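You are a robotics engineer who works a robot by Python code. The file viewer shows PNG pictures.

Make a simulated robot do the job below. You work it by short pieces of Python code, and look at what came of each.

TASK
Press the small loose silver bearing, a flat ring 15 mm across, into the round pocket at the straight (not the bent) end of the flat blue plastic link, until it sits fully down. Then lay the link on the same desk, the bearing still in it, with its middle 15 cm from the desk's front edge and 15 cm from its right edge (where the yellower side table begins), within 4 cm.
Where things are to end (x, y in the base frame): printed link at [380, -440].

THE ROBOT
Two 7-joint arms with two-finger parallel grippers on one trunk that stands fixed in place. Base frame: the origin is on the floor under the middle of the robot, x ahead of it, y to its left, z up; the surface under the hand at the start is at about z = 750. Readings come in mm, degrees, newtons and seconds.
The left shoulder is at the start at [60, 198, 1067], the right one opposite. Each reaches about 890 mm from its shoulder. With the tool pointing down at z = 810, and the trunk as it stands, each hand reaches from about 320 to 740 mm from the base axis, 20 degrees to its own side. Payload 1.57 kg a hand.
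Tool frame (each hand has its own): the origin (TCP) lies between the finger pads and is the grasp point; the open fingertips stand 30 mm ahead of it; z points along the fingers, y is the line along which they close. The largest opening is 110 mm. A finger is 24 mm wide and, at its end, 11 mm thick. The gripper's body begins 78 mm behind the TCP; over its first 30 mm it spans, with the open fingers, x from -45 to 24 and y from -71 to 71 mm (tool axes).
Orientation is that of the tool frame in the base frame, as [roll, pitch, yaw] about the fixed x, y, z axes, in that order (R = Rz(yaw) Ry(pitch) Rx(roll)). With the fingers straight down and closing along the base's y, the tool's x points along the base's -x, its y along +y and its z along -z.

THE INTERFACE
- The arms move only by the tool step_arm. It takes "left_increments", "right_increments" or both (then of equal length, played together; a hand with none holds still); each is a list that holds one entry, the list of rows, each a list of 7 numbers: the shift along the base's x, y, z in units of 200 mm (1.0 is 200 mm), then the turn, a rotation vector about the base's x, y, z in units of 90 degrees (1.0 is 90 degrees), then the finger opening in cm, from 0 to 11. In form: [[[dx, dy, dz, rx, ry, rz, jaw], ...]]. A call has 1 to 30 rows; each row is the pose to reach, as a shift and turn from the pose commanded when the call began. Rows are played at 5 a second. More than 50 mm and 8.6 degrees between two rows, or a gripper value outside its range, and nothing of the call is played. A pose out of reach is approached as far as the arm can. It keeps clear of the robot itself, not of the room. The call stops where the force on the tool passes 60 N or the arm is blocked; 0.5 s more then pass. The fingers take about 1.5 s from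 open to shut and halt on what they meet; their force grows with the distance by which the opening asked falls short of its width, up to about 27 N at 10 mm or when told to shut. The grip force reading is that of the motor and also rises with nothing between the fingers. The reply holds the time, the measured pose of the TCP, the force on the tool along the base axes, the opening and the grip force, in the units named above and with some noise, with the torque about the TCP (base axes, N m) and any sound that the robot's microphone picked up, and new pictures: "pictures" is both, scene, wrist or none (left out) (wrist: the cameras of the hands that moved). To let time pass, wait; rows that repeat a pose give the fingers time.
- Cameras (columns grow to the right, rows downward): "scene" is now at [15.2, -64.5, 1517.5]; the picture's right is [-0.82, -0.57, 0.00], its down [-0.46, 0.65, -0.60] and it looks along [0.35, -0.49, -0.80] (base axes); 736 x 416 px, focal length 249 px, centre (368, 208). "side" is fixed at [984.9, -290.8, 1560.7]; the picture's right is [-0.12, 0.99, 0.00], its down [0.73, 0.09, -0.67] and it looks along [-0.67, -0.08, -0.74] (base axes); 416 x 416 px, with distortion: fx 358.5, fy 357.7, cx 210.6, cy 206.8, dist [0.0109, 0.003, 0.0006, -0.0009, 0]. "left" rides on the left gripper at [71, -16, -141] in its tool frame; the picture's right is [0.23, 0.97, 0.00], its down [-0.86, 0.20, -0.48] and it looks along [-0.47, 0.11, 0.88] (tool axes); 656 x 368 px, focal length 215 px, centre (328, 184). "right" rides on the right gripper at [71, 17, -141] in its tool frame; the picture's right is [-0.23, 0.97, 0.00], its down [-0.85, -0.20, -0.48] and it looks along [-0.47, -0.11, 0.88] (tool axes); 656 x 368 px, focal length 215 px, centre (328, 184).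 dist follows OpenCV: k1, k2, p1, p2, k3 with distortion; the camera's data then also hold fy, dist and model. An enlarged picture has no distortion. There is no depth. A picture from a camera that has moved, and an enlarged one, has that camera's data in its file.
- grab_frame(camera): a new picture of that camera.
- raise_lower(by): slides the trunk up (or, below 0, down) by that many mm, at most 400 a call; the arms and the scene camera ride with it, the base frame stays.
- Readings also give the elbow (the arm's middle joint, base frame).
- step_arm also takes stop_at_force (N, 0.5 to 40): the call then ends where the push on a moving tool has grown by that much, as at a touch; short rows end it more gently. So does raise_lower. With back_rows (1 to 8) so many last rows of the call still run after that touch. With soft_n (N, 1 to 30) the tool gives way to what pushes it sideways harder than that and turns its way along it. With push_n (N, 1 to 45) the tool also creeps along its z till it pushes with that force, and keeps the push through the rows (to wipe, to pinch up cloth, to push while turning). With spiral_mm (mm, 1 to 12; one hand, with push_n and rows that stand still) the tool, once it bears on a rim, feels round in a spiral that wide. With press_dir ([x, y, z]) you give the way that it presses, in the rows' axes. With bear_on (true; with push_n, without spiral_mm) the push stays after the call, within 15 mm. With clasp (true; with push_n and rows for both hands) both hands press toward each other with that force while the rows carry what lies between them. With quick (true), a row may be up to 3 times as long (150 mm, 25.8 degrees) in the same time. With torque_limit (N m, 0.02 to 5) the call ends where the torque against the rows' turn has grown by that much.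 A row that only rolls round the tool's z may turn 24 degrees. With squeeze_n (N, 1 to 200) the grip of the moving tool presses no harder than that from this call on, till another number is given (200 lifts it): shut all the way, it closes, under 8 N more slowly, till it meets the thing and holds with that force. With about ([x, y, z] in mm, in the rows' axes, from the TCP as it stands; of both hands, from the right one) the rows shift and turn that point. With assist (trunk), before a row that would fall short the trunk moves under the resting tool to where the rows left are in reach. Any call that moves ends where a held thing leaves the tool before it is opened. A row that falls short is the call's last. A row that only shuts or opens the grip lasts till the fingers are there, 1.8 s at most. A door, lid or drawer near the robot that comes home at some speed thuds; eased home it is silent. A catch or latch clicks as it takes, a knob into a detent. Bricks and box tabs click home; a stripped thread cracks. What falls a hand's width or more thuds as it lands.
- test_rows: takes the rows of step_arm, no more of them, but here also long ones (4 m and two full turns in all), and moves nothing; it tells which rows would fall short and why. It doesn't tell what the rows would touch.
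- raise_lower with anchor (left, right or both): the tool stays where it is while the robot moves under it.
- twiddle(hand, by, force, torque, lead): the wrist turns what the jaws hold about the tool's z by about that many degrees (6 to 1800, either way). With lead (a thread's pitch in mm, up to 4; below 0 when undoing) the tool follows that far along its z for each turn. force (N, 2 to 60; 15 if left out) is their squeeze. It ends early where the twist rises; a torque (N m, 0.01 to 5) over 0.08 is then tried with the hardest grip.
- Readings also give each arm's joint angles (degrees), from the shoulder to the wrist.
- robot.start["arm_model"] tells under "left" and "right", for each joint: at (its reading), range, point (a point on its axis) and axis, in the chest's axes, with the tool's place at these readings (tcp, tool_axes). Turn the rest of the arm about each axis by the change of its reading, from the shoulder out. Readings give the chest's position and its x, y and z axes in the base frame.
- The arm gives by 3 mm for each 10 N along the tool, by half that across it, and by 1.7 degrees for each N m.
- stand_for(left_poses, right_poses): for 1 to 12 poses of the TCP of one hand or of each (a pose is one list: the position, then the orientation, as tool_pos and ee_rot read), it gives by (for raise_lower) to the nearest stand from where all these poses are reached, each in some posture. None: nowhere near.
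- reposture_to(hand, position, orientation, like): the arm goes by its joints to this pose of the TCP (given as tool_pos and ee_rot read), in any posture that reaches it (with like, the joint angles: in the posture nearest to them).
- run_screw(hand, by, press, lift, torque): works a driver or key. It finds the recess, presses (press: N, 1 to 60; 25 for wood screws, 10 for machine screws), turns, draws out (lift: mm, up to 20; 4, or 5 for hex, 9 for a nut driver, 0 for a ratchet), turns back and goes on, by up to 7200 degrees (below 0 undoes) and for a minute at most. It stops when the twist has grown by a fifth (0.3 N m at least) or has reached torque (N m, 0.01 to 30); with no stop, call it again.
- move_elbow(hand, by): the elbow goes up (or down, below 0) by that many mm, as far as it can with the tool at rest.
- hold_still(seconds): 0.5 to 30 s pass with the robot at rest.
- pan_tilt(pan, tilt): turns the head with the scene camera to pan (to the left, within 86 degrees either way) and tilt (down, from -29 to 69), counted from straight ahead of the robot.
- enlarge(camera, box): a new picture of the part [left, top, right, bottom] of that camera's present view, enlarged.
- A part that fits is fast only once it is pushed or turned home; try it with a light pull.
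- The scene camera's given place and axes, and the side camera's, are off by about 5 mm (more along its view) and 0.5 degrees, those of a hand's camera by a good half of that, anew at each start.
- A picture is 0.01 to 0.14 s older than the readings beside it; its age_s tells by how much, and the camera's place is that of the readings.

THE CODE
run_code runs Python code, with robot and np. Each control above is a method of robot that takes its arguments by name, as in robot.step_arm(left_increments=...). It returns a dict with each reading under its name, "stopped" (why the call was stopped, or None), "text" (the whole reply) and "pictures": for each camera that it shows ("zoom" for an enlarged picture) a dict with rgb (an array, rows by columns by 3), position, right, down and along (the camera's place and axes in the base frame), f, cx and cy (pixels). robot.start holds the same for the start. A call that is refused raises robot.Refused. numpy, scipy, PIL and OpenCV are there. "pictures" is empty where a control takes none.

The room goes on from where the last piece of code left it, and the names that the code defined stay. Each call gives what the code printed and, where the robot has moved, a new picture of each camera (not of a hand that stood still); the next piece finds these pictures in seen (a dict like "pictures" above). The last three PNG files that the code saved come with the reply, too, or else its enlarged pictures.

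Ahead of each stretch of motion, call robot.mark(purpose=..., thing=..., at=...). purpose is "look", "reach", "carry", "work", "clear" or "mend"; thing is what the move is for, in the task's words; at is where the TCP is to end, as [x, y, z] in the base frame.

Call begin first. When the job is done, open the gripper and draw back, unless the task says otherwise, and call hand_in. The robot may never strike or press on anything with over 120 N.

Request:
begin()

```text
The code runs in /workdir/runs/start0.
t: 0.0
left_tool_pos: [461.8, -32.9, 1049.5]
left_ee_rot: [179.9, 0.0, -180.0]
left_contact_force: [-0.1, -0.3, -0.2]
left_torque: [0.02, -0.03, 0.04]
left_opening: 110.0
left_grip_force: 0.0
left_joint angles: [-50.6, 30.2, -19.4, 87.8, -7.4, 74.5, 35.4]
left_elbow: [186.8, 159.3, 1347.8]
right_tool_pos: [186.9, -579.4, 1045.3]
right_ee_rot: [179.9, -0.1, 180.0]
right_contact_force: [0.2, 0.2, 0.2]
right_torque: [0.04, -0.01, -0.01]
right_opening: 110.3
right_grip_force: 0.0
right_joint angles: [79.4, -12.4, 11.3, 103.2, -5.3, 70.4, -67.1]
right_elbow: [62.4, -275.0, 1370.0]
trunk travel left (down, up): [-515.0, 75.0]
chest position: [0.8, -0.9, 1065.4]
chest axes: [[1.0, 0.0002, -0.0009], [-0.0002, 1.0, 0.0012], [0.0009, -0.0012, 1.0]]
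head pan, tilt: [-55.0, 52.9]
at 0 s; pictures: scene, right, left, side
```

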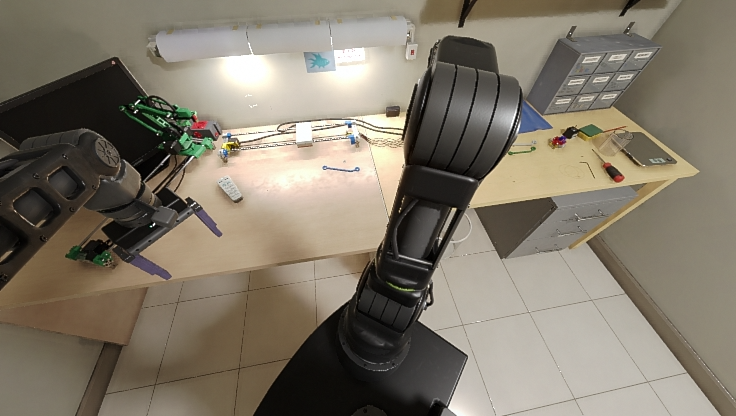

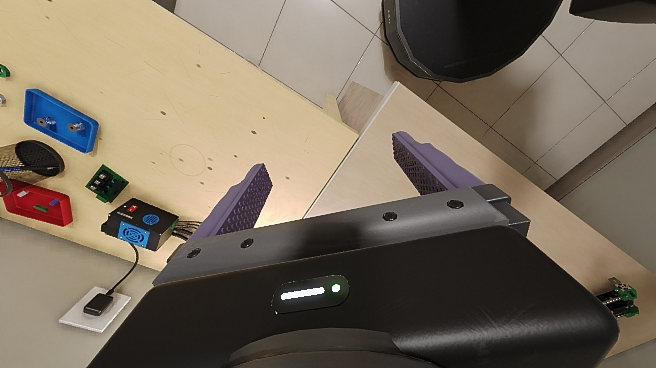

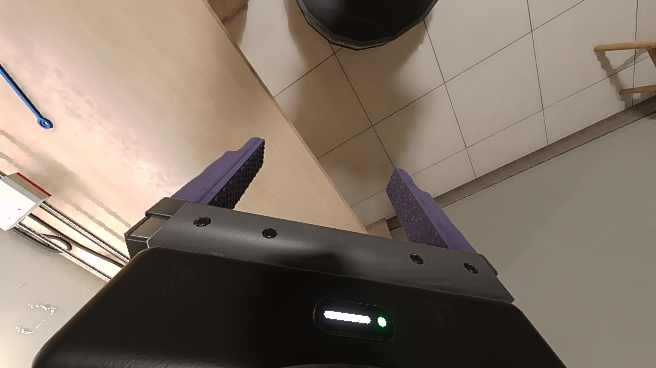

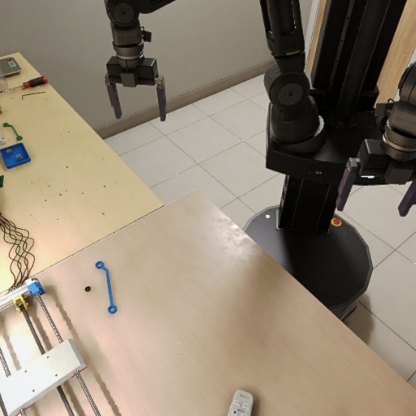

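```python
import numpy as np, cv2, json
from PIL import Image
print({k:(v if k not in('pictures',) else list(v)) for k,v in robot.start.items() if k!='text'})
P=robot.start['pictures']
for k,p in P.items(): print(k,{a:b for a,b in p.items() if a!='rgb'})
r=robot.enlarge(camera='side',box=[65,245,145,325]); z1=r['pictures']['zoom']; print({a:b for a,b in z1.items() if a!='rgb'}, z1['rgb'].shape)
r=robot.enlarge(camera='scene',box=[300,135,400,195]); z2=r['pictures']['zoom']; print({a:b for a,b in z2.items() if a!='rgb'}, z2['rgb'].shape)
```

```text
{'stopped': None, 't': 0.0, 'left_tool_pos': [461.8, -32.9, 1049.5], 'left_ee_rot': [179.9, 0.0, -180.0], 'left_contact_force': [-0.1, -0.3, -0.2], 'left_torque': [0.02, -0.03, 0.04], 'left_opening': 110.0, 'left_grip_force': 0.0, 'left_joint angles': [-50.6, 30.2, -19.4, 87.8, -7.4, 74.5, 35.4], 'left_elbow': [186.8, 159.3, 1347.8], 'right_tool_pos': [186.9, -579.4, 1045.3], 'right_ee_rot': [179.9, -0.1, 180.0], 'right_contact_force': [0.2, 0.2, 0.2], 'right_torque': [0.04, -0.01, -0.01], 'right_opening': 110.3, 'right_grip_force': 0.0, 'right_joint angles': [79.4, -12.4, 11.3, 103.2, -5.3, 70.4, -67.1], 'right_elbow': [62.4, -275.0, 1370.0], 'trunk travel left (down, up)': [-515.0, 75.0], 'chest position': [0.8, -0.9, 1065.4], 'chest axes': [[1.0, 0.0002, -0.0009], [-0.0002, 1.0, 0.0012], [0.0009, -0.0012, 1.0]], 'head pan, tilt': [-55.0, 52.9], 'pictures': ['scene', 'right', 'left', 'side'], 'arm_model': {'left': {'at': [-50.57, 30.22, -19.4, 87.84, -7.42, 74.51, 35.41], 'range': [[-129.0, 129.0], [-84.0, 118.0], [-147.0, 147.0], [2.0, 147.0], [-164.0, 164.0], [-81.0, 81.0], [-172.0, 172.0]], 'point': [[59.2, 144.6, -150.5], [59.1, 199.7, 0.0], [88.5, 193.5, 87.4], [185.2, 158.8, 280.4], [279.9, 97.2, 286.4], [458.9, -30.0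, 226.0], [459.0, -30.1, 156.0]], 'axis': [[-0.0008, 0.3441, 0.939], [0.7726, 0.5963, -0.2178], [-0.3189, 0.0678, -0.9454], [0.5465, 0.8281, -0.1249], [-0.7859, 0.5586, 0.2653], [0.5793, 0.8152, -0.0005], [-0.0012, 0.0014, 1.0]], 'slides': [False, False, False, False, False, False, False], 'tcp': [459.2, -30.4, -17.0], 'tool_axes': [[-1.0, -0.0002, -0.0012], [-0.0002, 1.0, -0.0014], [0.0012, -0.0014, -1.0]]}, 'right': {'at': [79.42, -12.37, 11.27, 103.17, -5.29, 70.37, -67.05], 'range': [[-129.0, 129.0], [-84.0, 118.0], [-147.0, 147.0], [2.0, 147.0], [-164.0, 164.0], [-81.0, 81.0], [-172.0, 172.0]], 'point': [[59.2, -142.3, -150.1], [59.1, -197.1, 0.5], [55.3, -209.7, 92.0], [60.0, -272.3, 301.4], [101.0, -377.7, 299.4], [184.7, -575.4, 223.2], [184.7, -575.4, 153.2]], 'axis': [[0.0008, 0.3417, -0.9398], [0.983, 0.1725, 0.0636], [-0.0402, -0.136, 0.9899], [0.929, 0.3598, 0.0871], [0.3675, -0.8678, -0.3345], [0.9209, 0.3899, 0.0002], [0.0008, -0.0014, -1.0]], 'slides': [False, False, False, False, False, False, False], 'tcp': [184.9, -575.7, -19.8], 'tool_axes': [[-1.0, 0.0, -0.0008], [0.0, 1.0, -0.0014], [0.0008, -0.0014, -1.0]]}}}
scene {'position': array([  15.2,  -64.5, 1517.5]), 'right': array([-0.8189, -0.5739,  0.    ]), 'down': array([-0.4581,  0.6537, -0.6024]), 'along': array([ 0.3457, -0.4933, -0.7982]), 'f': 248.9, 'cx': 368.0, 'cy': 208.0, 'age_s': 0.039}
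right {'position': array([ 116. , -562.2, 1187.6]), 'right': array([0.2256, 0.9742, 0.0011]), 'down': array([ 0.8559, -0.1988,  0.4774]), 'along': array([ 0.4653, -0.1067, -0.8787]), 'f': 214.6, 'cx': 328.0, 'cy': 184.0, 'age_s': 0.015}
left {'position': array([ 389.3,  -49.1, 1190.3]), 'right': array([-0.2268,  0.974 ,  0.0018]), 'down': array([0.856 , 0.1985, 0.4772]), 'along': array([ 0.4644,  0.1098, -0.8788]), 'f': 214.6, 'cx': 328.0, 'cy': 184.0, 'age_s': 0.019}
side {'position': array([ 984.9, -290.8, 1560.7]), 'right': array([-0.1221,  0.9925,  0.    ]), 'down': array([ 0.7324,  0.0901, -0.6748]), 'along': array([-0.6698, -0.0824, -0.738 ]), 'f': 358.5, 'cx': 210.6, 'cy': 206.8, 'fy': 357.7, 'dist': array([ 0.0109,  0.003 ,  0.0006, -0.0009,  0.    ]), 'model': 'radial', 'age_s': 0.049}
{'position': array([ 984.9, -290.8, 1560.7]), 'right': array([-0.1221,  0.9925,  0.    ]), 'down': array([ 0.7324,  0.0901, -0.6748]), 'along': array([-0.6698, -0.0824, -0.738 ]), 'f': 1863.2, 'cx': 754.9, 'cy': -198.2, 'age_s': 0.049} (416, 416, 3)
{'position': array([  15.2,  -64.5, 1517.5]), 'right': array([-0.8189, -0.5739,  0.    ]), 'down': array([-0.4581,  0.6537, -0.6024]), 'along': array([ 0.3457, -0.4933, -0.7982]), 'f': 1725.5, 'cx': 492.8, 'cy': 506.1, 'age_s': 0.039} (416, 736, 3)
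at 0 s; pictures: 002_zoom.png, 003_zoom.png
```

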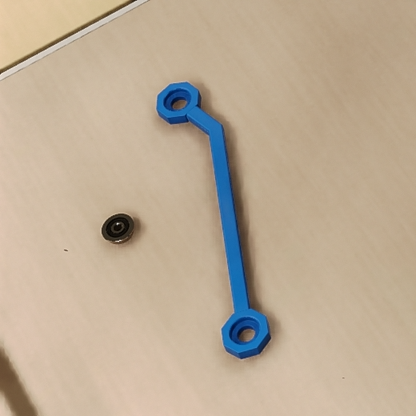

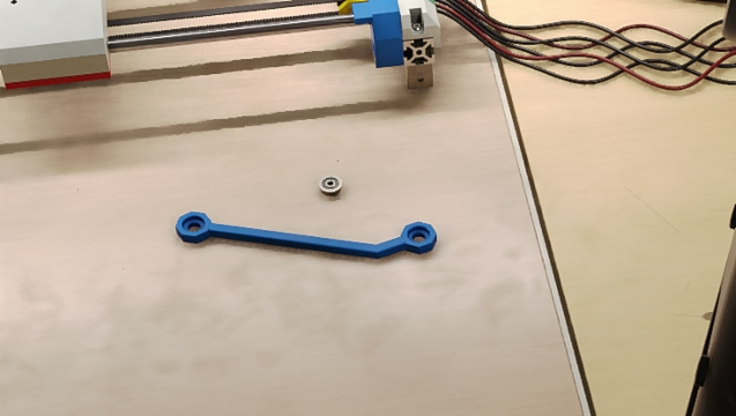

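```python
def ray(p,u,v):
    x=(u-p['cx'])/p['f']; y=(v-p['cy'])/p.get('fy',p['f'])
    if 'dist' in p:
        pt=cv2.undistortPoints(np.array([[[u,v]]],float),np.array([[p['f'],0,p['cx']],[0,p['fy'],p['cy']],[0,0,1]]),np.array(p['dist']))[0,0]; x,y=pt
    d=np.array(p['along'])+x*np.array(p['right'])+y*np.array(p['down']); return np.array(p['position'],float),d/np.linalg.norm(d)
def onz(p,u,v,z):
    o,d=ray(p,u,v); return o+d*(z-o[2])/d[2]
def tri(*rs):
    A=np.zeros((3,3));b=np.zeros(3)
    for o,d in rs:
        M=np.eye(3)-np.outer(d,d);A+=M;b+=M@o
    x=np.linalg.solve(A,b); return x,[np.linalg.norm(np.cross(x-o,d)) for o,d in rs]
def proj(p,X):
    d=np.array(X,float)-p['position']; z=d@p['along']; return np.array([p['cx']+p['f']*(d@p['right'])/z,p['cy']+p.get('fy',p['f'])*(d@p['down'])/z])
np.set_printoptions(precision=2,suppress=True)
for n,a,b in [('bearing',(117,226),(330,183)),('straight',(244,330),(193,224)),('bent',(178,98),(419,234))]:
    print(n,tri(ray(z1,*a),ray(z2,*b)),onz(z1,*a,756),onz(z2,*b,756))
za=robot.enlarge(camera='side',box=[75,277,100,302])['pictures']['zoom']
zb=robot.enlarge(camera='scene',box=[332,154,358,169])['pictures']['zoom']
zc=robot.enlarge(camera='left',box=[0,90,100,146])['pictures']['zoom']
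```

```text
bearing (array([ 568.89, -661.22,  769.28]), [np.float64(13.141472662299238), np.float64(13.141472662299577)]) [ 568.62 -653.32  756.  ] [ 580.43 -688.41  756.  ]
straight (array([ 614.78, -583.58,  770.7 ]), [np.float64(12.823416042993738), np.float64(12.823416042993987)]) [ 613.69 -575.69  756.  ] [ 627.78 -609.15  756.  ]
bent (array([ 495.4 , -655.77,  770.2 ]), [np.float64(13.236643231422725), np.float64(13.236643231422903)]) [ 494.09 -648.16  756.  ] [ 505.71 -683.74  756.  ]
at 0 s; pictures: 004_zoom.png, 005_zoom.png, 006_zoom.png
```

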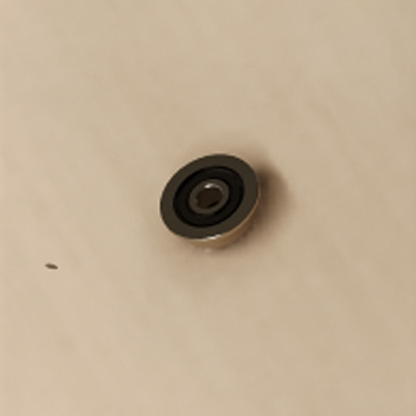

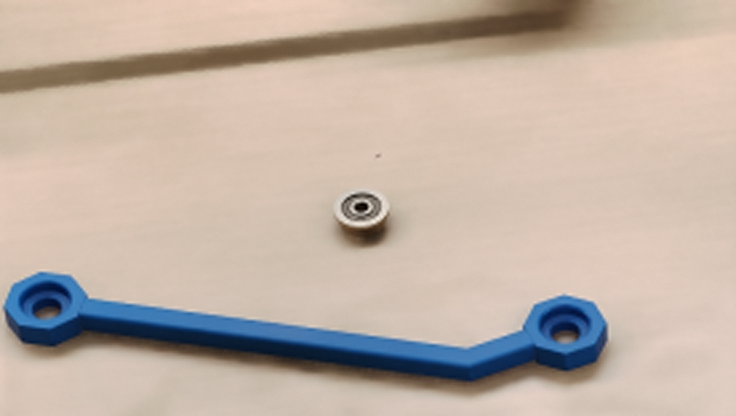

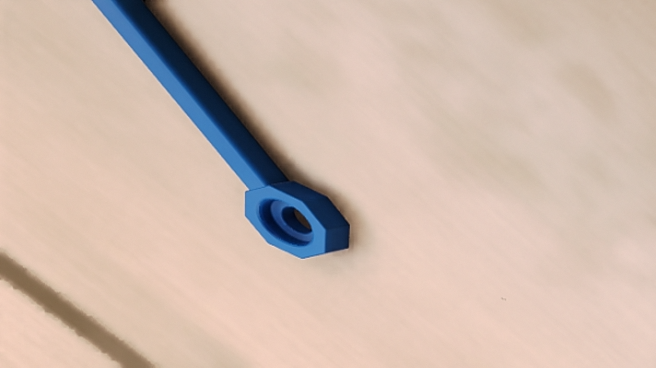

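```python
print({a:b for a,b in zc.items() if a!='rgb'})
rl=ray(zc,286,222)
print(tri(rl,ray(z1,244,330)),tri(rl,ray(z2,193,224)), onz(zc,286,222,757))
S=P['side'];C=P['scene'];L=P['left'];R=P['right']
print('corner', onz(S,197,190,750), onz(R,397,81,750), tri(ray(S,197,190),ray(R,397,81)))
print('front edge side', onz(S,415,391,750), 'left', onz(L,206,0,750), onz(L,366,226,750), 'right',onz(R,655,270,750))
print('right edge', onz(S,163,205,750), onz(S,30,276,750), onz(R,302,217,750), onz(R,360,134,750))
print('scene', onz(C,376,251,750), onz(C,0,307,750), onz(C,371,148,750), onz(C,388,215,750))
for k in P: Image.fromarray(P[k]['rgb']).resize((P[k]['rgb'].shape[1]*2,P[k]['rgb'].shape[0]*2),Image.LANCZOS).save(f's_{k}.png')
```

```text
{'position': array([ 389.3,  -49.1, 1190.3]), 'right': array([-0.23,  0.97,  0.  ]), 'down': array([0.86, 0.2 , 0.48]), 'along': array([ 0.46,  0.11, -0.88]), 'f': 1407.9, 'cx': 2151.7, 'cy': 617.0, 'age_s': 0.019}
(array([ 613.54, -575.96,  757.03]), [np.float64(0.7688102314642508), np.float64(0.7688102314640862)]) (array([ 634.59, -617.  ,  733.65]), [np.float64(9.457602655426205), np.float64(9.45760265542626)]) [ 613.32 -576.97  757.  ]
corner [ 181.94 -433.45  750.  ] [ 166.2  -442.89  750.  ] (array([ 167.48, -437.36,  734.61]), [np.float64(1.3852846178907186), np.float64(1.3852846178906155)])
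front edge side [711.86 103.1  750.  ] left [ 341.27 -258.87  750.  ] [721.18 130.99 750.  ] right [851.21 266.2  750.  ]
right edge [ 259.52 -527.59  750.  ] [ 548.02 -816.3   750.  ] [ 425.46 -700.91  750.  ] [ 248.43 -524.67  750.  ]
scene [ 219.55 -403.74  750.  ] [1031.51  390.48  750.  ] [ 539.72 -837.66  750.  ] [ 266.61 -555.08  750.  ]
at 0 s; pictures: s_right.png, s_left.png, s_side.png
```

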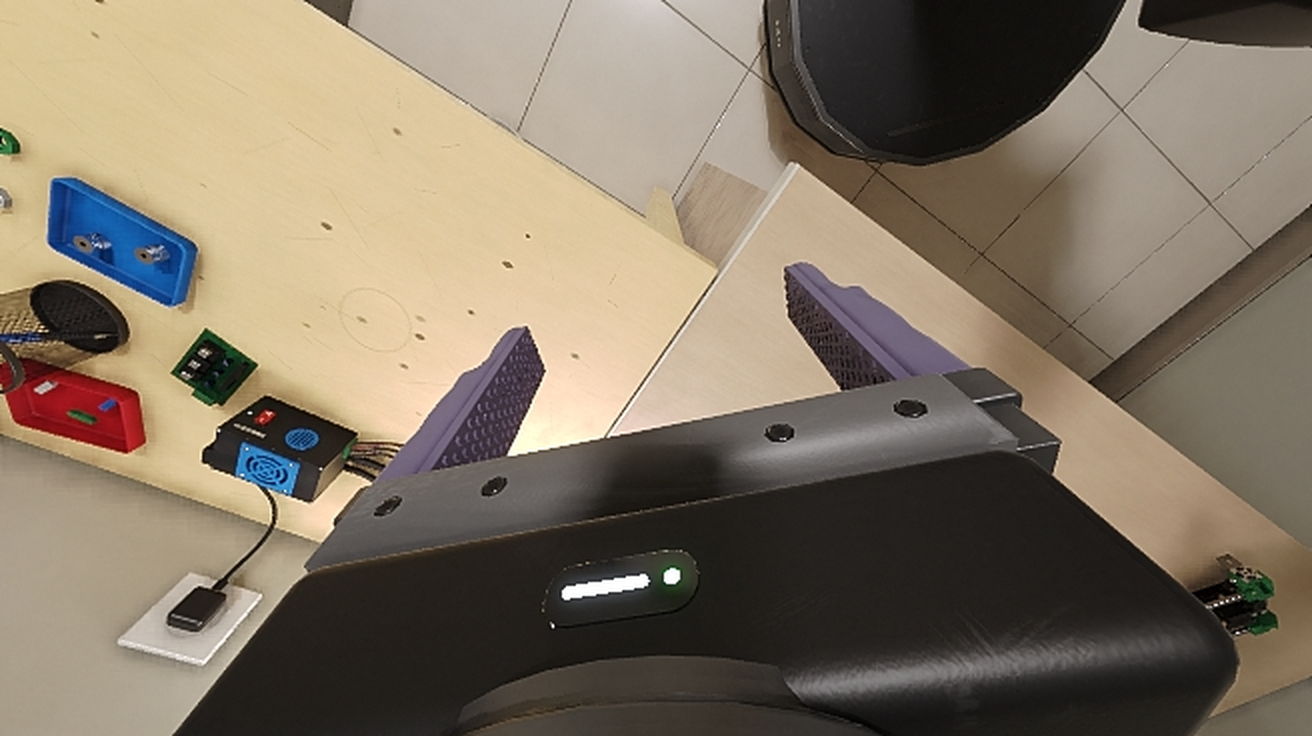

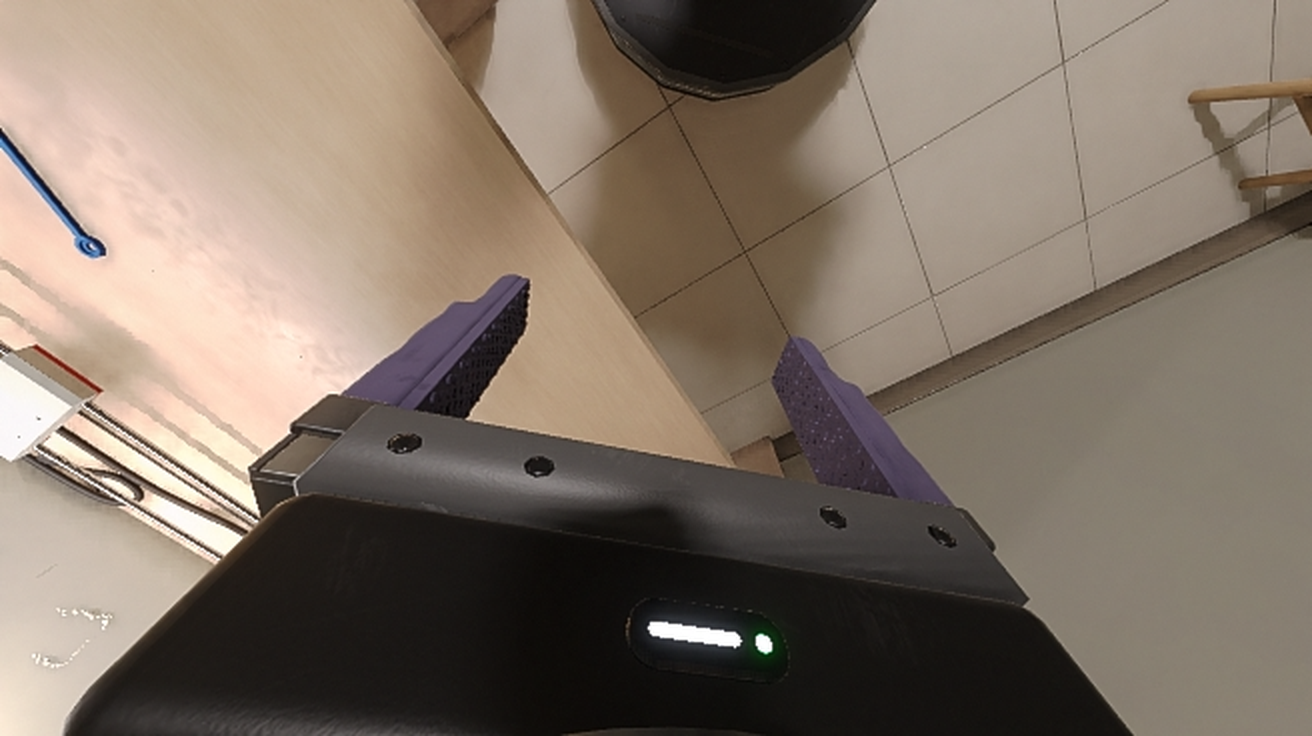

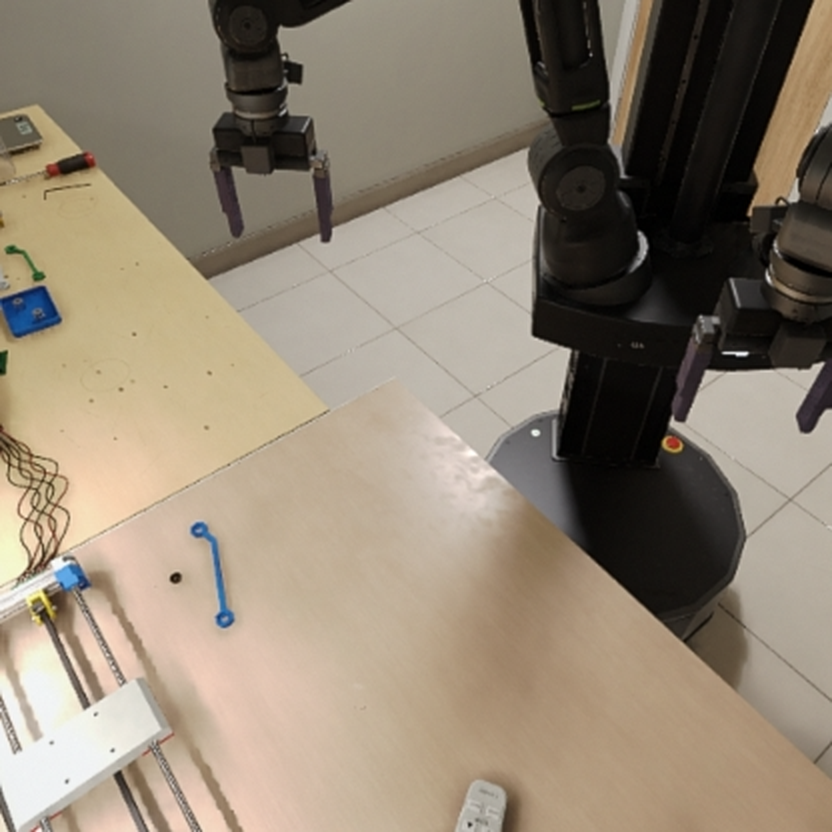

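```python
from scipy.spatial.transform import Rotation as Rot
def Rtool(az,tilt):
    a=np.radians(az);t=np.radians(tilt); r=np.array([np.cos(a),np.sin(a),0]);Z=np.array([0,0,1.])
    z=np.sin(t)*r-np.cos(t)*Z; x=-np.cos(t)*r-np.sin(t)*Z; return np.column_stack([x,np.cross(z,x),z])
def rpy(Rm): return Rot.from_matrix(Rm).as_euler('xyz',degrees=True)
for tilt in (0,6,9,12,15):
    Rm=Rtool(-40,tilt)
    for n,pt in (('b',[568,-655,752]),('p',[613,-578,758]),('mid',[545,-610,752])):
        tcp=np.array(pt)-Rm@[0,0,30]
        r=robot.stand_for(right_poses=[list(map(float,[*tcp,*rpy(Rm)]))]); print(tilt,n,r['text'][:200])
fa=robot.enlarge(camera='right',box=[360,115,470,200])['pictures']['zoom']
fb=robot.enlarge(camera='right',box=[190,150,300,235])['pictures']['zoom']
fc=robot.enlarge(camera='scene',box=[110,190,250,290])['pictures']['zoom']
```

```text
0 b by: None
0 p by: None
0 mid by: None
6 b by: None
6 p by: None
6 mid by: 0.0
9 b by: None
9 p by: None
9 mid by: 0.0
12 b by: None
12 p by: None
12 mid by: 0.0
15 b by: 0.0
15 p by: 0.0
15 mid by: 0.0
at 0 s; pictures: scene, side, 022_zoom.png, 023_zoom.png, 024_zoom.png
```

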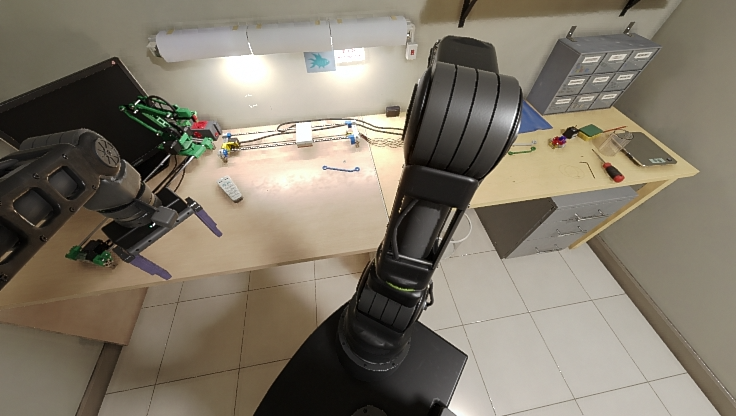

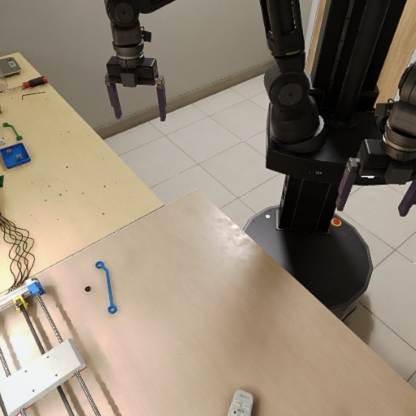

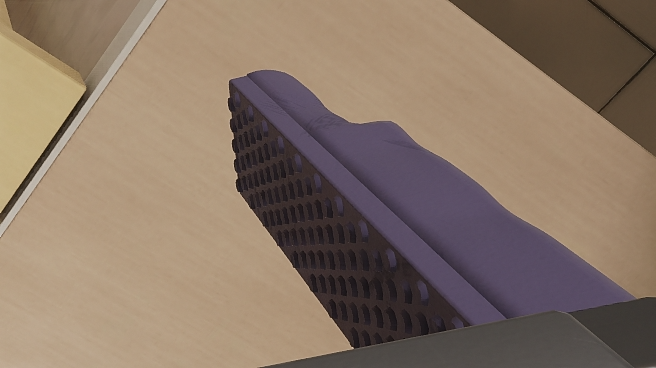

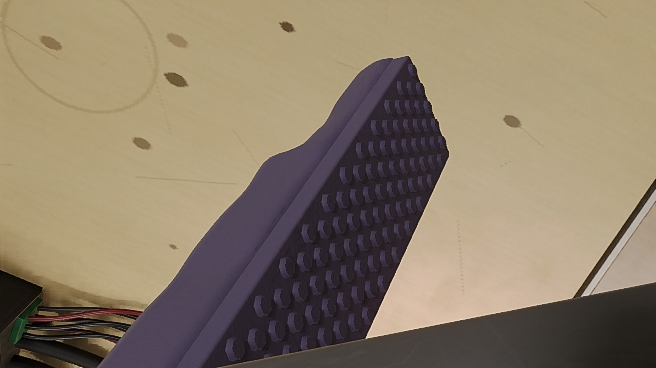

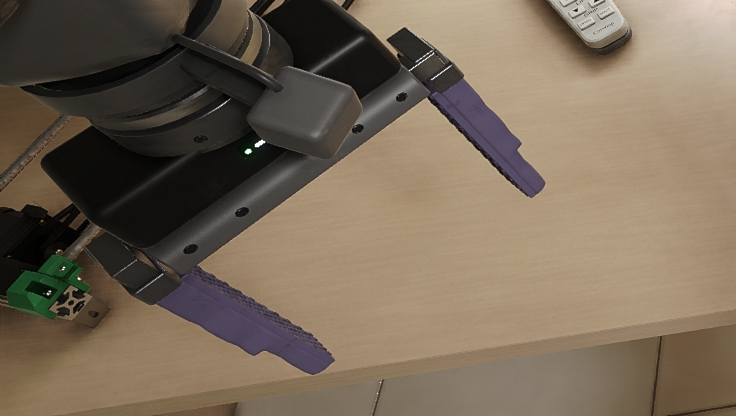

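```python
st=robot.start
def pose(r): return np.array(r['right_tool_pos']),Rot.from_euler('xyz',r['right_ee_rot'],degrees=True).as_matrix()
p0,R0=pose(st)
def totool(p,u,v,T,ax,val):
    o,d=ray(p,u,v); o=T[1].T@(o-T[0]); d=T[1].T@d; return o+d*(val-o[ax])/d[ax]
for p,uv in ((fa,(230,80)),(fa,(239,191)),(fa,(247,75)),(fa,(285,73)),(fb,(409,56)),(fb,(448,156)),(fb,(393,58))):
    print(uv,totool(p,*uv,(p0,R0),2,30),totool(p,*uv,(p0,R0),1,55.1 if p is fa else -55.1))
for tilt in (13,14,15,16,18,20):
  for z in (751,790,830):
    Rm=Rtool(-41,tilt); lo,hi=600,760
    for i in range(6):
        m=(lo+hi)/2
        pt=np.array([60+m*np.cos(np.radians(-41)),-198+m*np.sin(np.radians(-41)),z])
        tcp=pt-Rm@[9,0,30]
        r=robot.stand_for(right_poses=[list(map(float,[*tcp,*rpy(Rm)]))])
        if r['by']==0: lo=m
        else: hi=m
    print(tilt,z,lo)
```

```text
(230, 80) [13.24 57.52 30.  ] [16.74 55.1  19.6 ]
(239, 191) [-9.56 57.36 30.  ] [-4.99 55.1  20.26]
(247, 75) [13.47 60.69 30.  ] [20.93 55.1   7.74]
(285, 73) [12.25 67.62 30.  ] [ 26.95  55.1  -12.96]
(409, 56) [ 12.44 -53.41  30.  ] [ 11.04 -55.1   34.11]
(448, 156) [-11.04 -53.73  30.  ] [-12.61 -55.1   33.31]
(393, 58) [ 12.76 -56.69  30.  ] [ 14.02 -55.1   26.3 ]
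13 751 665.0
13 790 667.5
13 830 665.0
14 751 670.0
14 790 670.0
14 830 670.0
15 751 672.5
15 790 675.0
15 830 675.0
16 751 677.5
16 790 680.0
16 830 680.0
18 751 687.5
18 790 690.0
18 830 690.0
20 751 695.0
20 790 697.5
20 830 697.5
at 0 s; pictures: scene, side
```

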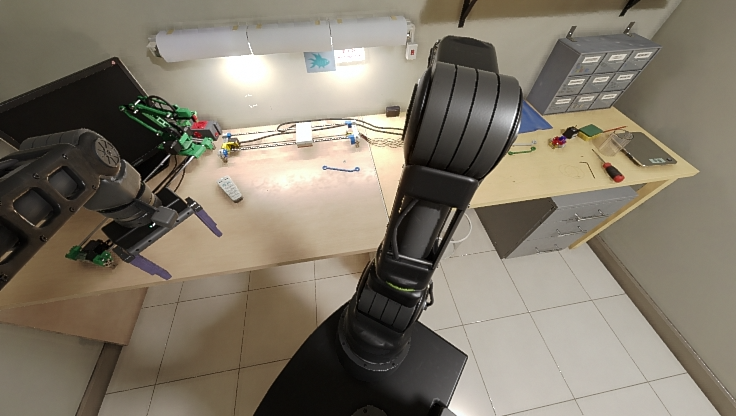

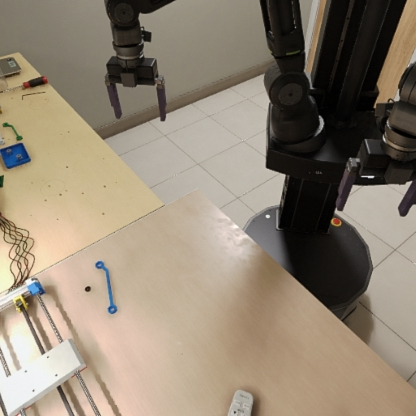

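```python
cmd={'p':p0.copy(),'R':Rtool(0,0),'j':11.0}
def rows_to(p,Rm,j,n):
    dp=np.array(p,float)-cmd['p']; rv=Rot.from_matrix(Rm@cmd['R'].T).as_rotvec(degrees=True)
    out=[]
    for i in range(1,n+1):
        s=i/n; s=s*s*(3-2*s)
        out.append([*map(float,dp*s/200),*map(float,rv*s/90),float(cmd['j']+(j-cmd['j'])*s)])
    return out
def show(r):
    print({k:r.get(k) for k in ('t','stopped','right_tool_pos','right_ee_rot','right_contact_force','right_torque','right_opening','right_grip_force','right_joint angles','chest position')})
    for l in r['text'].split('\n'):
        if not l.startswith(('left','right','t:','trunk','chest','head')): print('  >',l)
def go(p,Rm,j,n,**kw):
    r=robot.step_arm(right_increments=[rows_to(p,Rm,j,n)],**kw)
    cmd.update(p=np.array(p,float),R=Rm,j=j); show(r); return r
RG=Rtool(-40,22); CORNER=np.array([12,0,30.])
ph=np.array([562,-648,825.])-RG@CORNER
t=robot.test_rows(right_increments=[rows_to(ph,RG,3.6,15)]); print(t['text'])
```

```text
every row is in reach
at 0 s; pictures: scene, side
```

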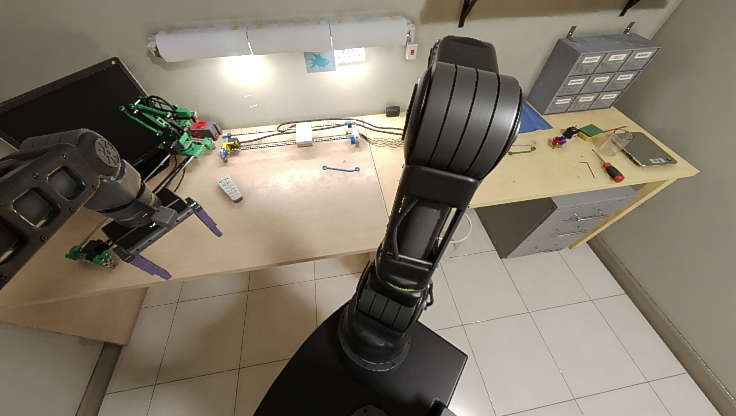

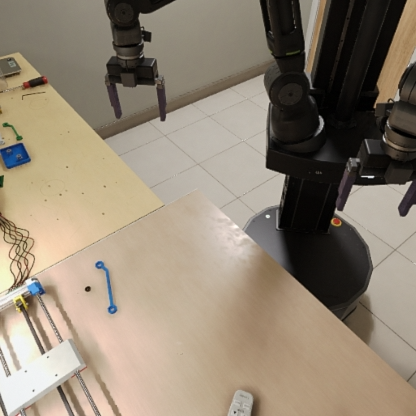

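```python
robot.mark(purpose='reach',thing='silver bearing',at=[float(v) for v in ph])
r1=go(ph,RG,3.6,16,pictures='both'); print(ph,rpy(RG))
```

```text
{'t': 4.3, 'stopped': None, 'right_tool_pos': [559.3, -645.9, 859.5], 'right_ee_rot': [-179.7, 22.1, 139.9], 'right_contact_force': [-0.2, -0.1, 0.0], 'right_torque': [-0.01, 0.01, 0.01], 'right_opening': 36.3, 'right_grip_force': 0.0, 'right_joint angles': [47.1, 40.7, 12.4, 66.4, -33.5, 41.6, 15.9], 'chest position': [2.1, -2.1, 1067.4]}
[ 561.91 -647.93  857.31] [-180.   22.  140.]
at 4 s; pictures: scene, right, side
```

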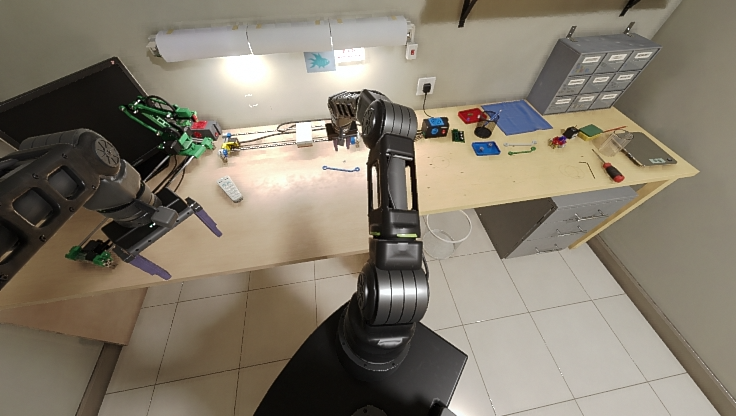

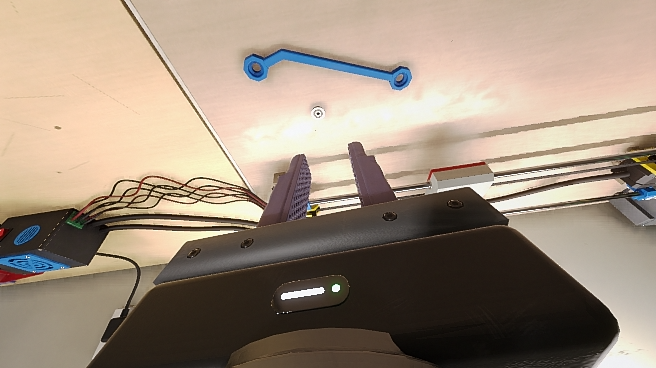

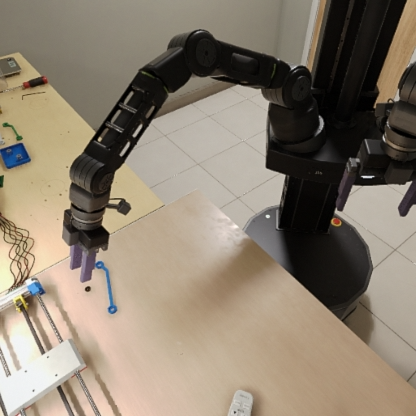

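```python
def zoom(cam,c,w,name=None):
    asp={'right':368/656,'left':368/656,'scene':416/736,'side':1}[cam]
    h=w*asp; r=robot.enlarge(camera=cam,box=[int(round(v)) for v in (c[0]-w/2,c[1]-h/2,c[0]+w/2,c[1]+h/2)])
    p=r['pictures']['zoom']
    if name: Image.fromarray(p['rgb']).resize((p['rgb'].shape[1]*2,p['rgb'].shape[0]*2),Image.BICUBIC).save(name+'.png')
    return p
h1b=zoom('right',(328,133),108,'a'); h1p=zoom('right',(390,78),108,'b'); h1e=zoom('right',(275,68),108,'c')
r=robot.grab_frame(camera='right'); print(r['text'])
for p in (r1['pictures']['right'],seen['right'],h1b): print({a:b for a,b in p.items() if a!='rgb'})
```

```text
taken
{'position': array([ 480.2, -556.6,  963.1]), 'right': array([0.79, 0.61, 0.08]), 'down': array([ 0.34, -0.55,  0.76]), 'along': array([ 0.51, -0.57, -0.64]), 'f': 214.6, 'cx': 328.0, 'cy': 184.0, 'age_s': 0.03}
{'position': array([ 480.2, -556.6,  963.1]), 'right': array([0.79, 0.61, 0.08]), 'down': array([ 0.34, -0.55,  0.76]), 'along': array([ 0.51, -0.57, -0.64]), 'f': 214.6, 'cx': 328.0, 'cy': 184.0, 'age_s': 0.03}
{'position': array([ 480.2, -556.6,  963.1]), 'right': array([0.79, 0.61, 0.08]), 'down': array([ 0.34, -0.55,  0.76]), 'along': array([ 0.51, -0.57, -0.64]), 'f': 1303.6, 'cx': 328.0, 'cy': 493.8, 'age_s': 0.03}
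at 4 s; pictures: a.png, b.png, c.png
```

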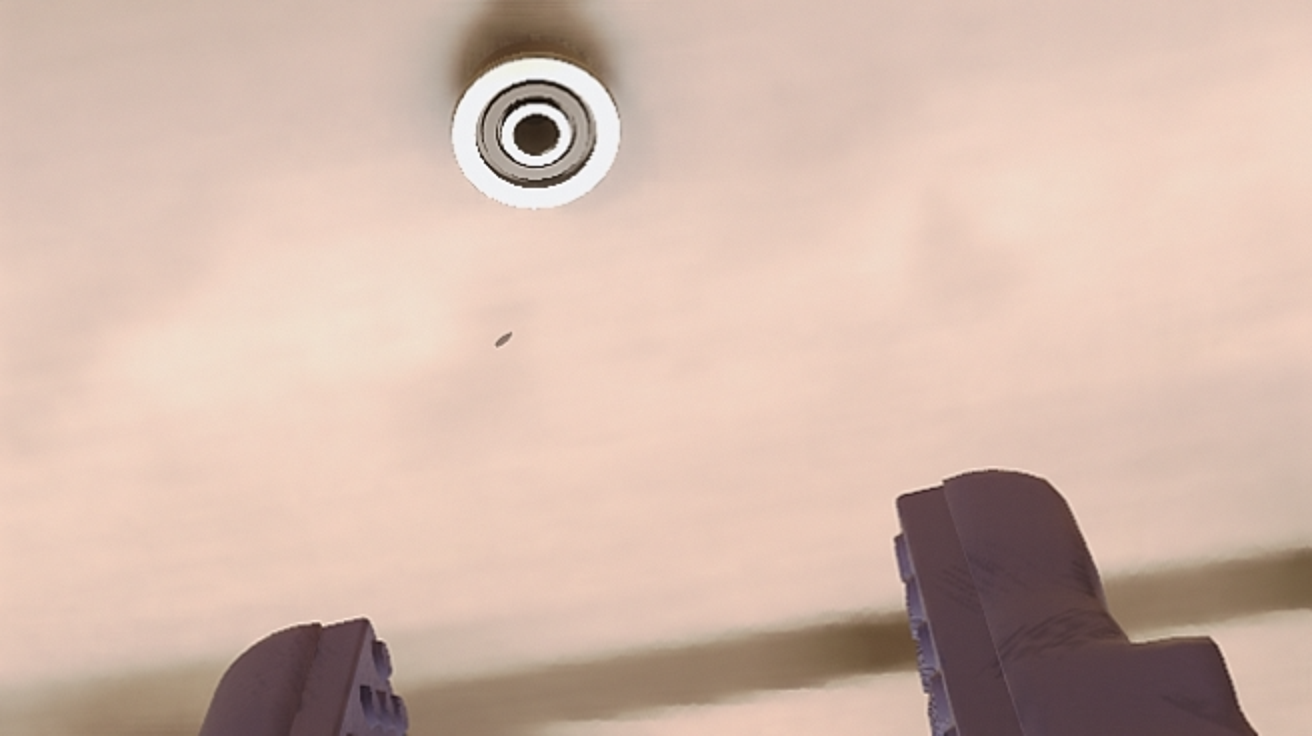

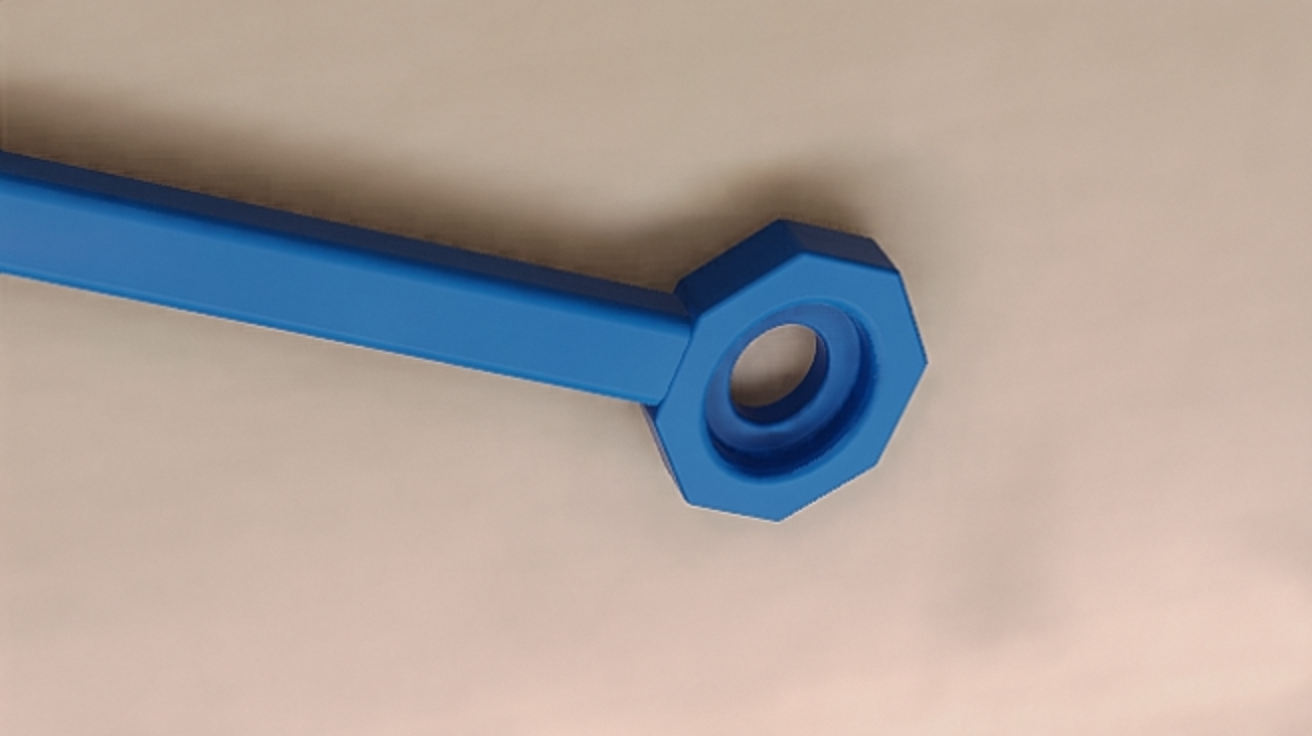

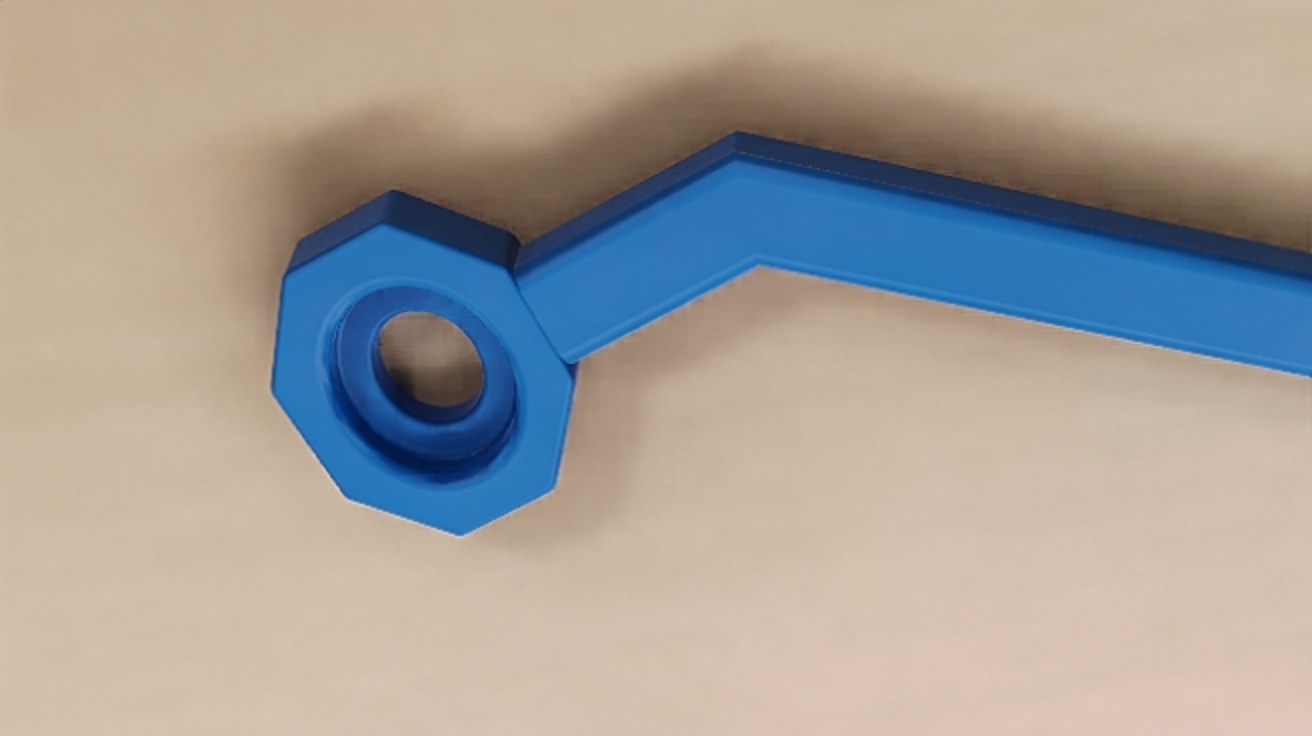

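```python
T1=pose(r1)
def H(uv): return ((uv[0]+.5)/2-.5,(uv[1]+.5)/2-.5)
print('cam in tool',T1[1].T@(h1b['position']-T1[0]), R0.T@(fa['position']-p0))
for uv in ((366,618),(897,496)): print('corner',totool(h1b,*H(uv),T1,2,30))
for z in (750,755,760):
    b=onz(h1b,*H((536,133)),z); print(z,'bearing',b,np.linalg.norm(onz(h1b,*H((452,136)),z)-onz(h1b,*H((620,130)),z)))
octs=[(803,251),(898,271),(928,363),(878,464),(779,522),(688,503),(656,414),(701,313)]
octe=[(386,221),(507,268),(574,377),(555,488),(461,536),(346,497),(271,389),(284,275)]
for p,oc in ((h1p,octs),(h1e,octe)):
    Q=np.array([onz(p,*H(u),757) for u in oc]); c=Q.mean(0); print(c,np.linalg.norm(Q-c,axis=1))
# thickness
top=onz(h1p,*H((803,251)),757)
for z in (749,750,751,752): print(z,onz(h1p,*H((780,219)),z)-top)
print('tri bearing',tri(ray(h1b,*H((536,133))),ray(za,209,196)))
print('tri pocket',tri(ray(h1p,*H((791,389))),ray(z1,244,330)),tri(ray(h1p,*H((791,389))),rl))
print('speck',tri(ray(h1b,*H((504,339))),ray(za,51,266)),onz(h1b,*H((504,339)),750))
print('bend',onz(h1e,*H((738,160)),757),onz(h1e,*H((760,265)),757))
```

```text
cam in tool [  70.38   16.62 -140.48] [  71.15   17.45 -142.15]
corner [ 13.15 -16.75  30.  ]
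corner [13.44 20.55 30.  ]
750 bearing [ 566.62 -657.53  750.  ] 15.370408150491016
755 bearing [ 564.59 -655.16  755.  ] 15.009769761225646
760 bearing [ 562.56 -652.79  760.  ] 14.649131371960186
[ 608.76 -577.85  757.  ] [10.86 10.85 10.9  11.02 11.1  10.98 10.82 10.9 ]
[ 492.34 -650.1   757.  ] [10.95 10.94 10.94 11.   11.04 11.05 11.04 10.99]
749 [ 1.14 -0.13 -8.  ]
750 [ 0.57 -0.06 -7.  ]
751 [ 0.  0. -6.]
752 [-0.56  0.07 -5.  ]
tri bearing (array([ 566.21, -656.21,  750.67]), [np.float64(0.9004297713268684), np.float64(0.9004297713269007)])
tri pocket (array([ 611.77, -577.78,  751.71]), [np.float64(0.5515503894146083), np.float64(0.5515503894145023)]) (array([ 612.31, -578.26,  754.79]), [np.float64(1.9227684180885671), np.float64(1.9227684180886455)])
speck (array([ 578.92, -678.89,  746.04]), [np.float64(0.8652911079959156), np.float64(0.8652911079958828)]) [ 577.22 -677.63  750.  ]
bend [ 503.63 -623.5   757.  ] [ 508.13 -628.57  757.  ]
at 4 s; pictures: none, as the robot has not moved
```

```python
def camR(p): return np.column_stack([p['right'],p['down'],p['along']])
cs=[]
for uv in ((366,618),(897,496)):
    o,d=ray(h1b,*H(uv)); cs.append(d*173.5/(d@T1[1][:,2]))
cornC=camR(h1b).T@np.mean(cs,0)
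def cornW(p): return p['position']+camR(p)@cornC
print(cornC,cornW(h1b),T1[0]+T1[1]@CORNER)
rad=np.array([np.cos(np.radians(-40)),np.sin(np.radians(-40)),0]); tan=RG[:,1]
B=onz(h1b,*H((536,133)),755)
want=B-2.9*rad+[0,0,10]
d=want-cornW(h1b); print(d)
robot.mark(purpose='reach',thing='silver bearing',at=[float(v) for v in T1[0]+d+[0,0,-13]])
r2=go(cmd['p']+d,RG,3.0,7,pictures='both'); print(cmd['p'])
h2=zoom('right',(328,146),108,'a'); s2=zoom('side',(90,283),68,'b')
T2=pose(r2);print('cam in tool',T2[1].T@(h2['position']-T2[0]),cornW(h2))
```

```text
[ -1.94 -29.9  181.12] [ 561.05 -645.46  824.27] [ 559.33 -646.13  827.19]
[  1.32  -7.84 -59.27]
{'t': 6.3, 'stopped': None, 'right_tool_pos': [561.6, -655.1, 799.3], 'right_ee_rot': [-179.9, 21.7, 140.0], 'right_contact_force': [0.3, 0.1, 0.6], 'right_torque': [0.0, 0.0, 0.0], 'right_opening': 29.3, 'right_grip_force': 0.0, 'right_joint angles': [47.7, 48.1, 10.9, 62.7, -33.8, 37.5, 15.2], 'chest position': [2.2, -2.2, 1067.4]}
[ 563.23 -655.77  798.04]
cam in tool [  70.81   17.32 -141.22] [ 562.9  -653.78  764.66]
at 6 s; pictures: scene, right, side, a.png, b.png
```

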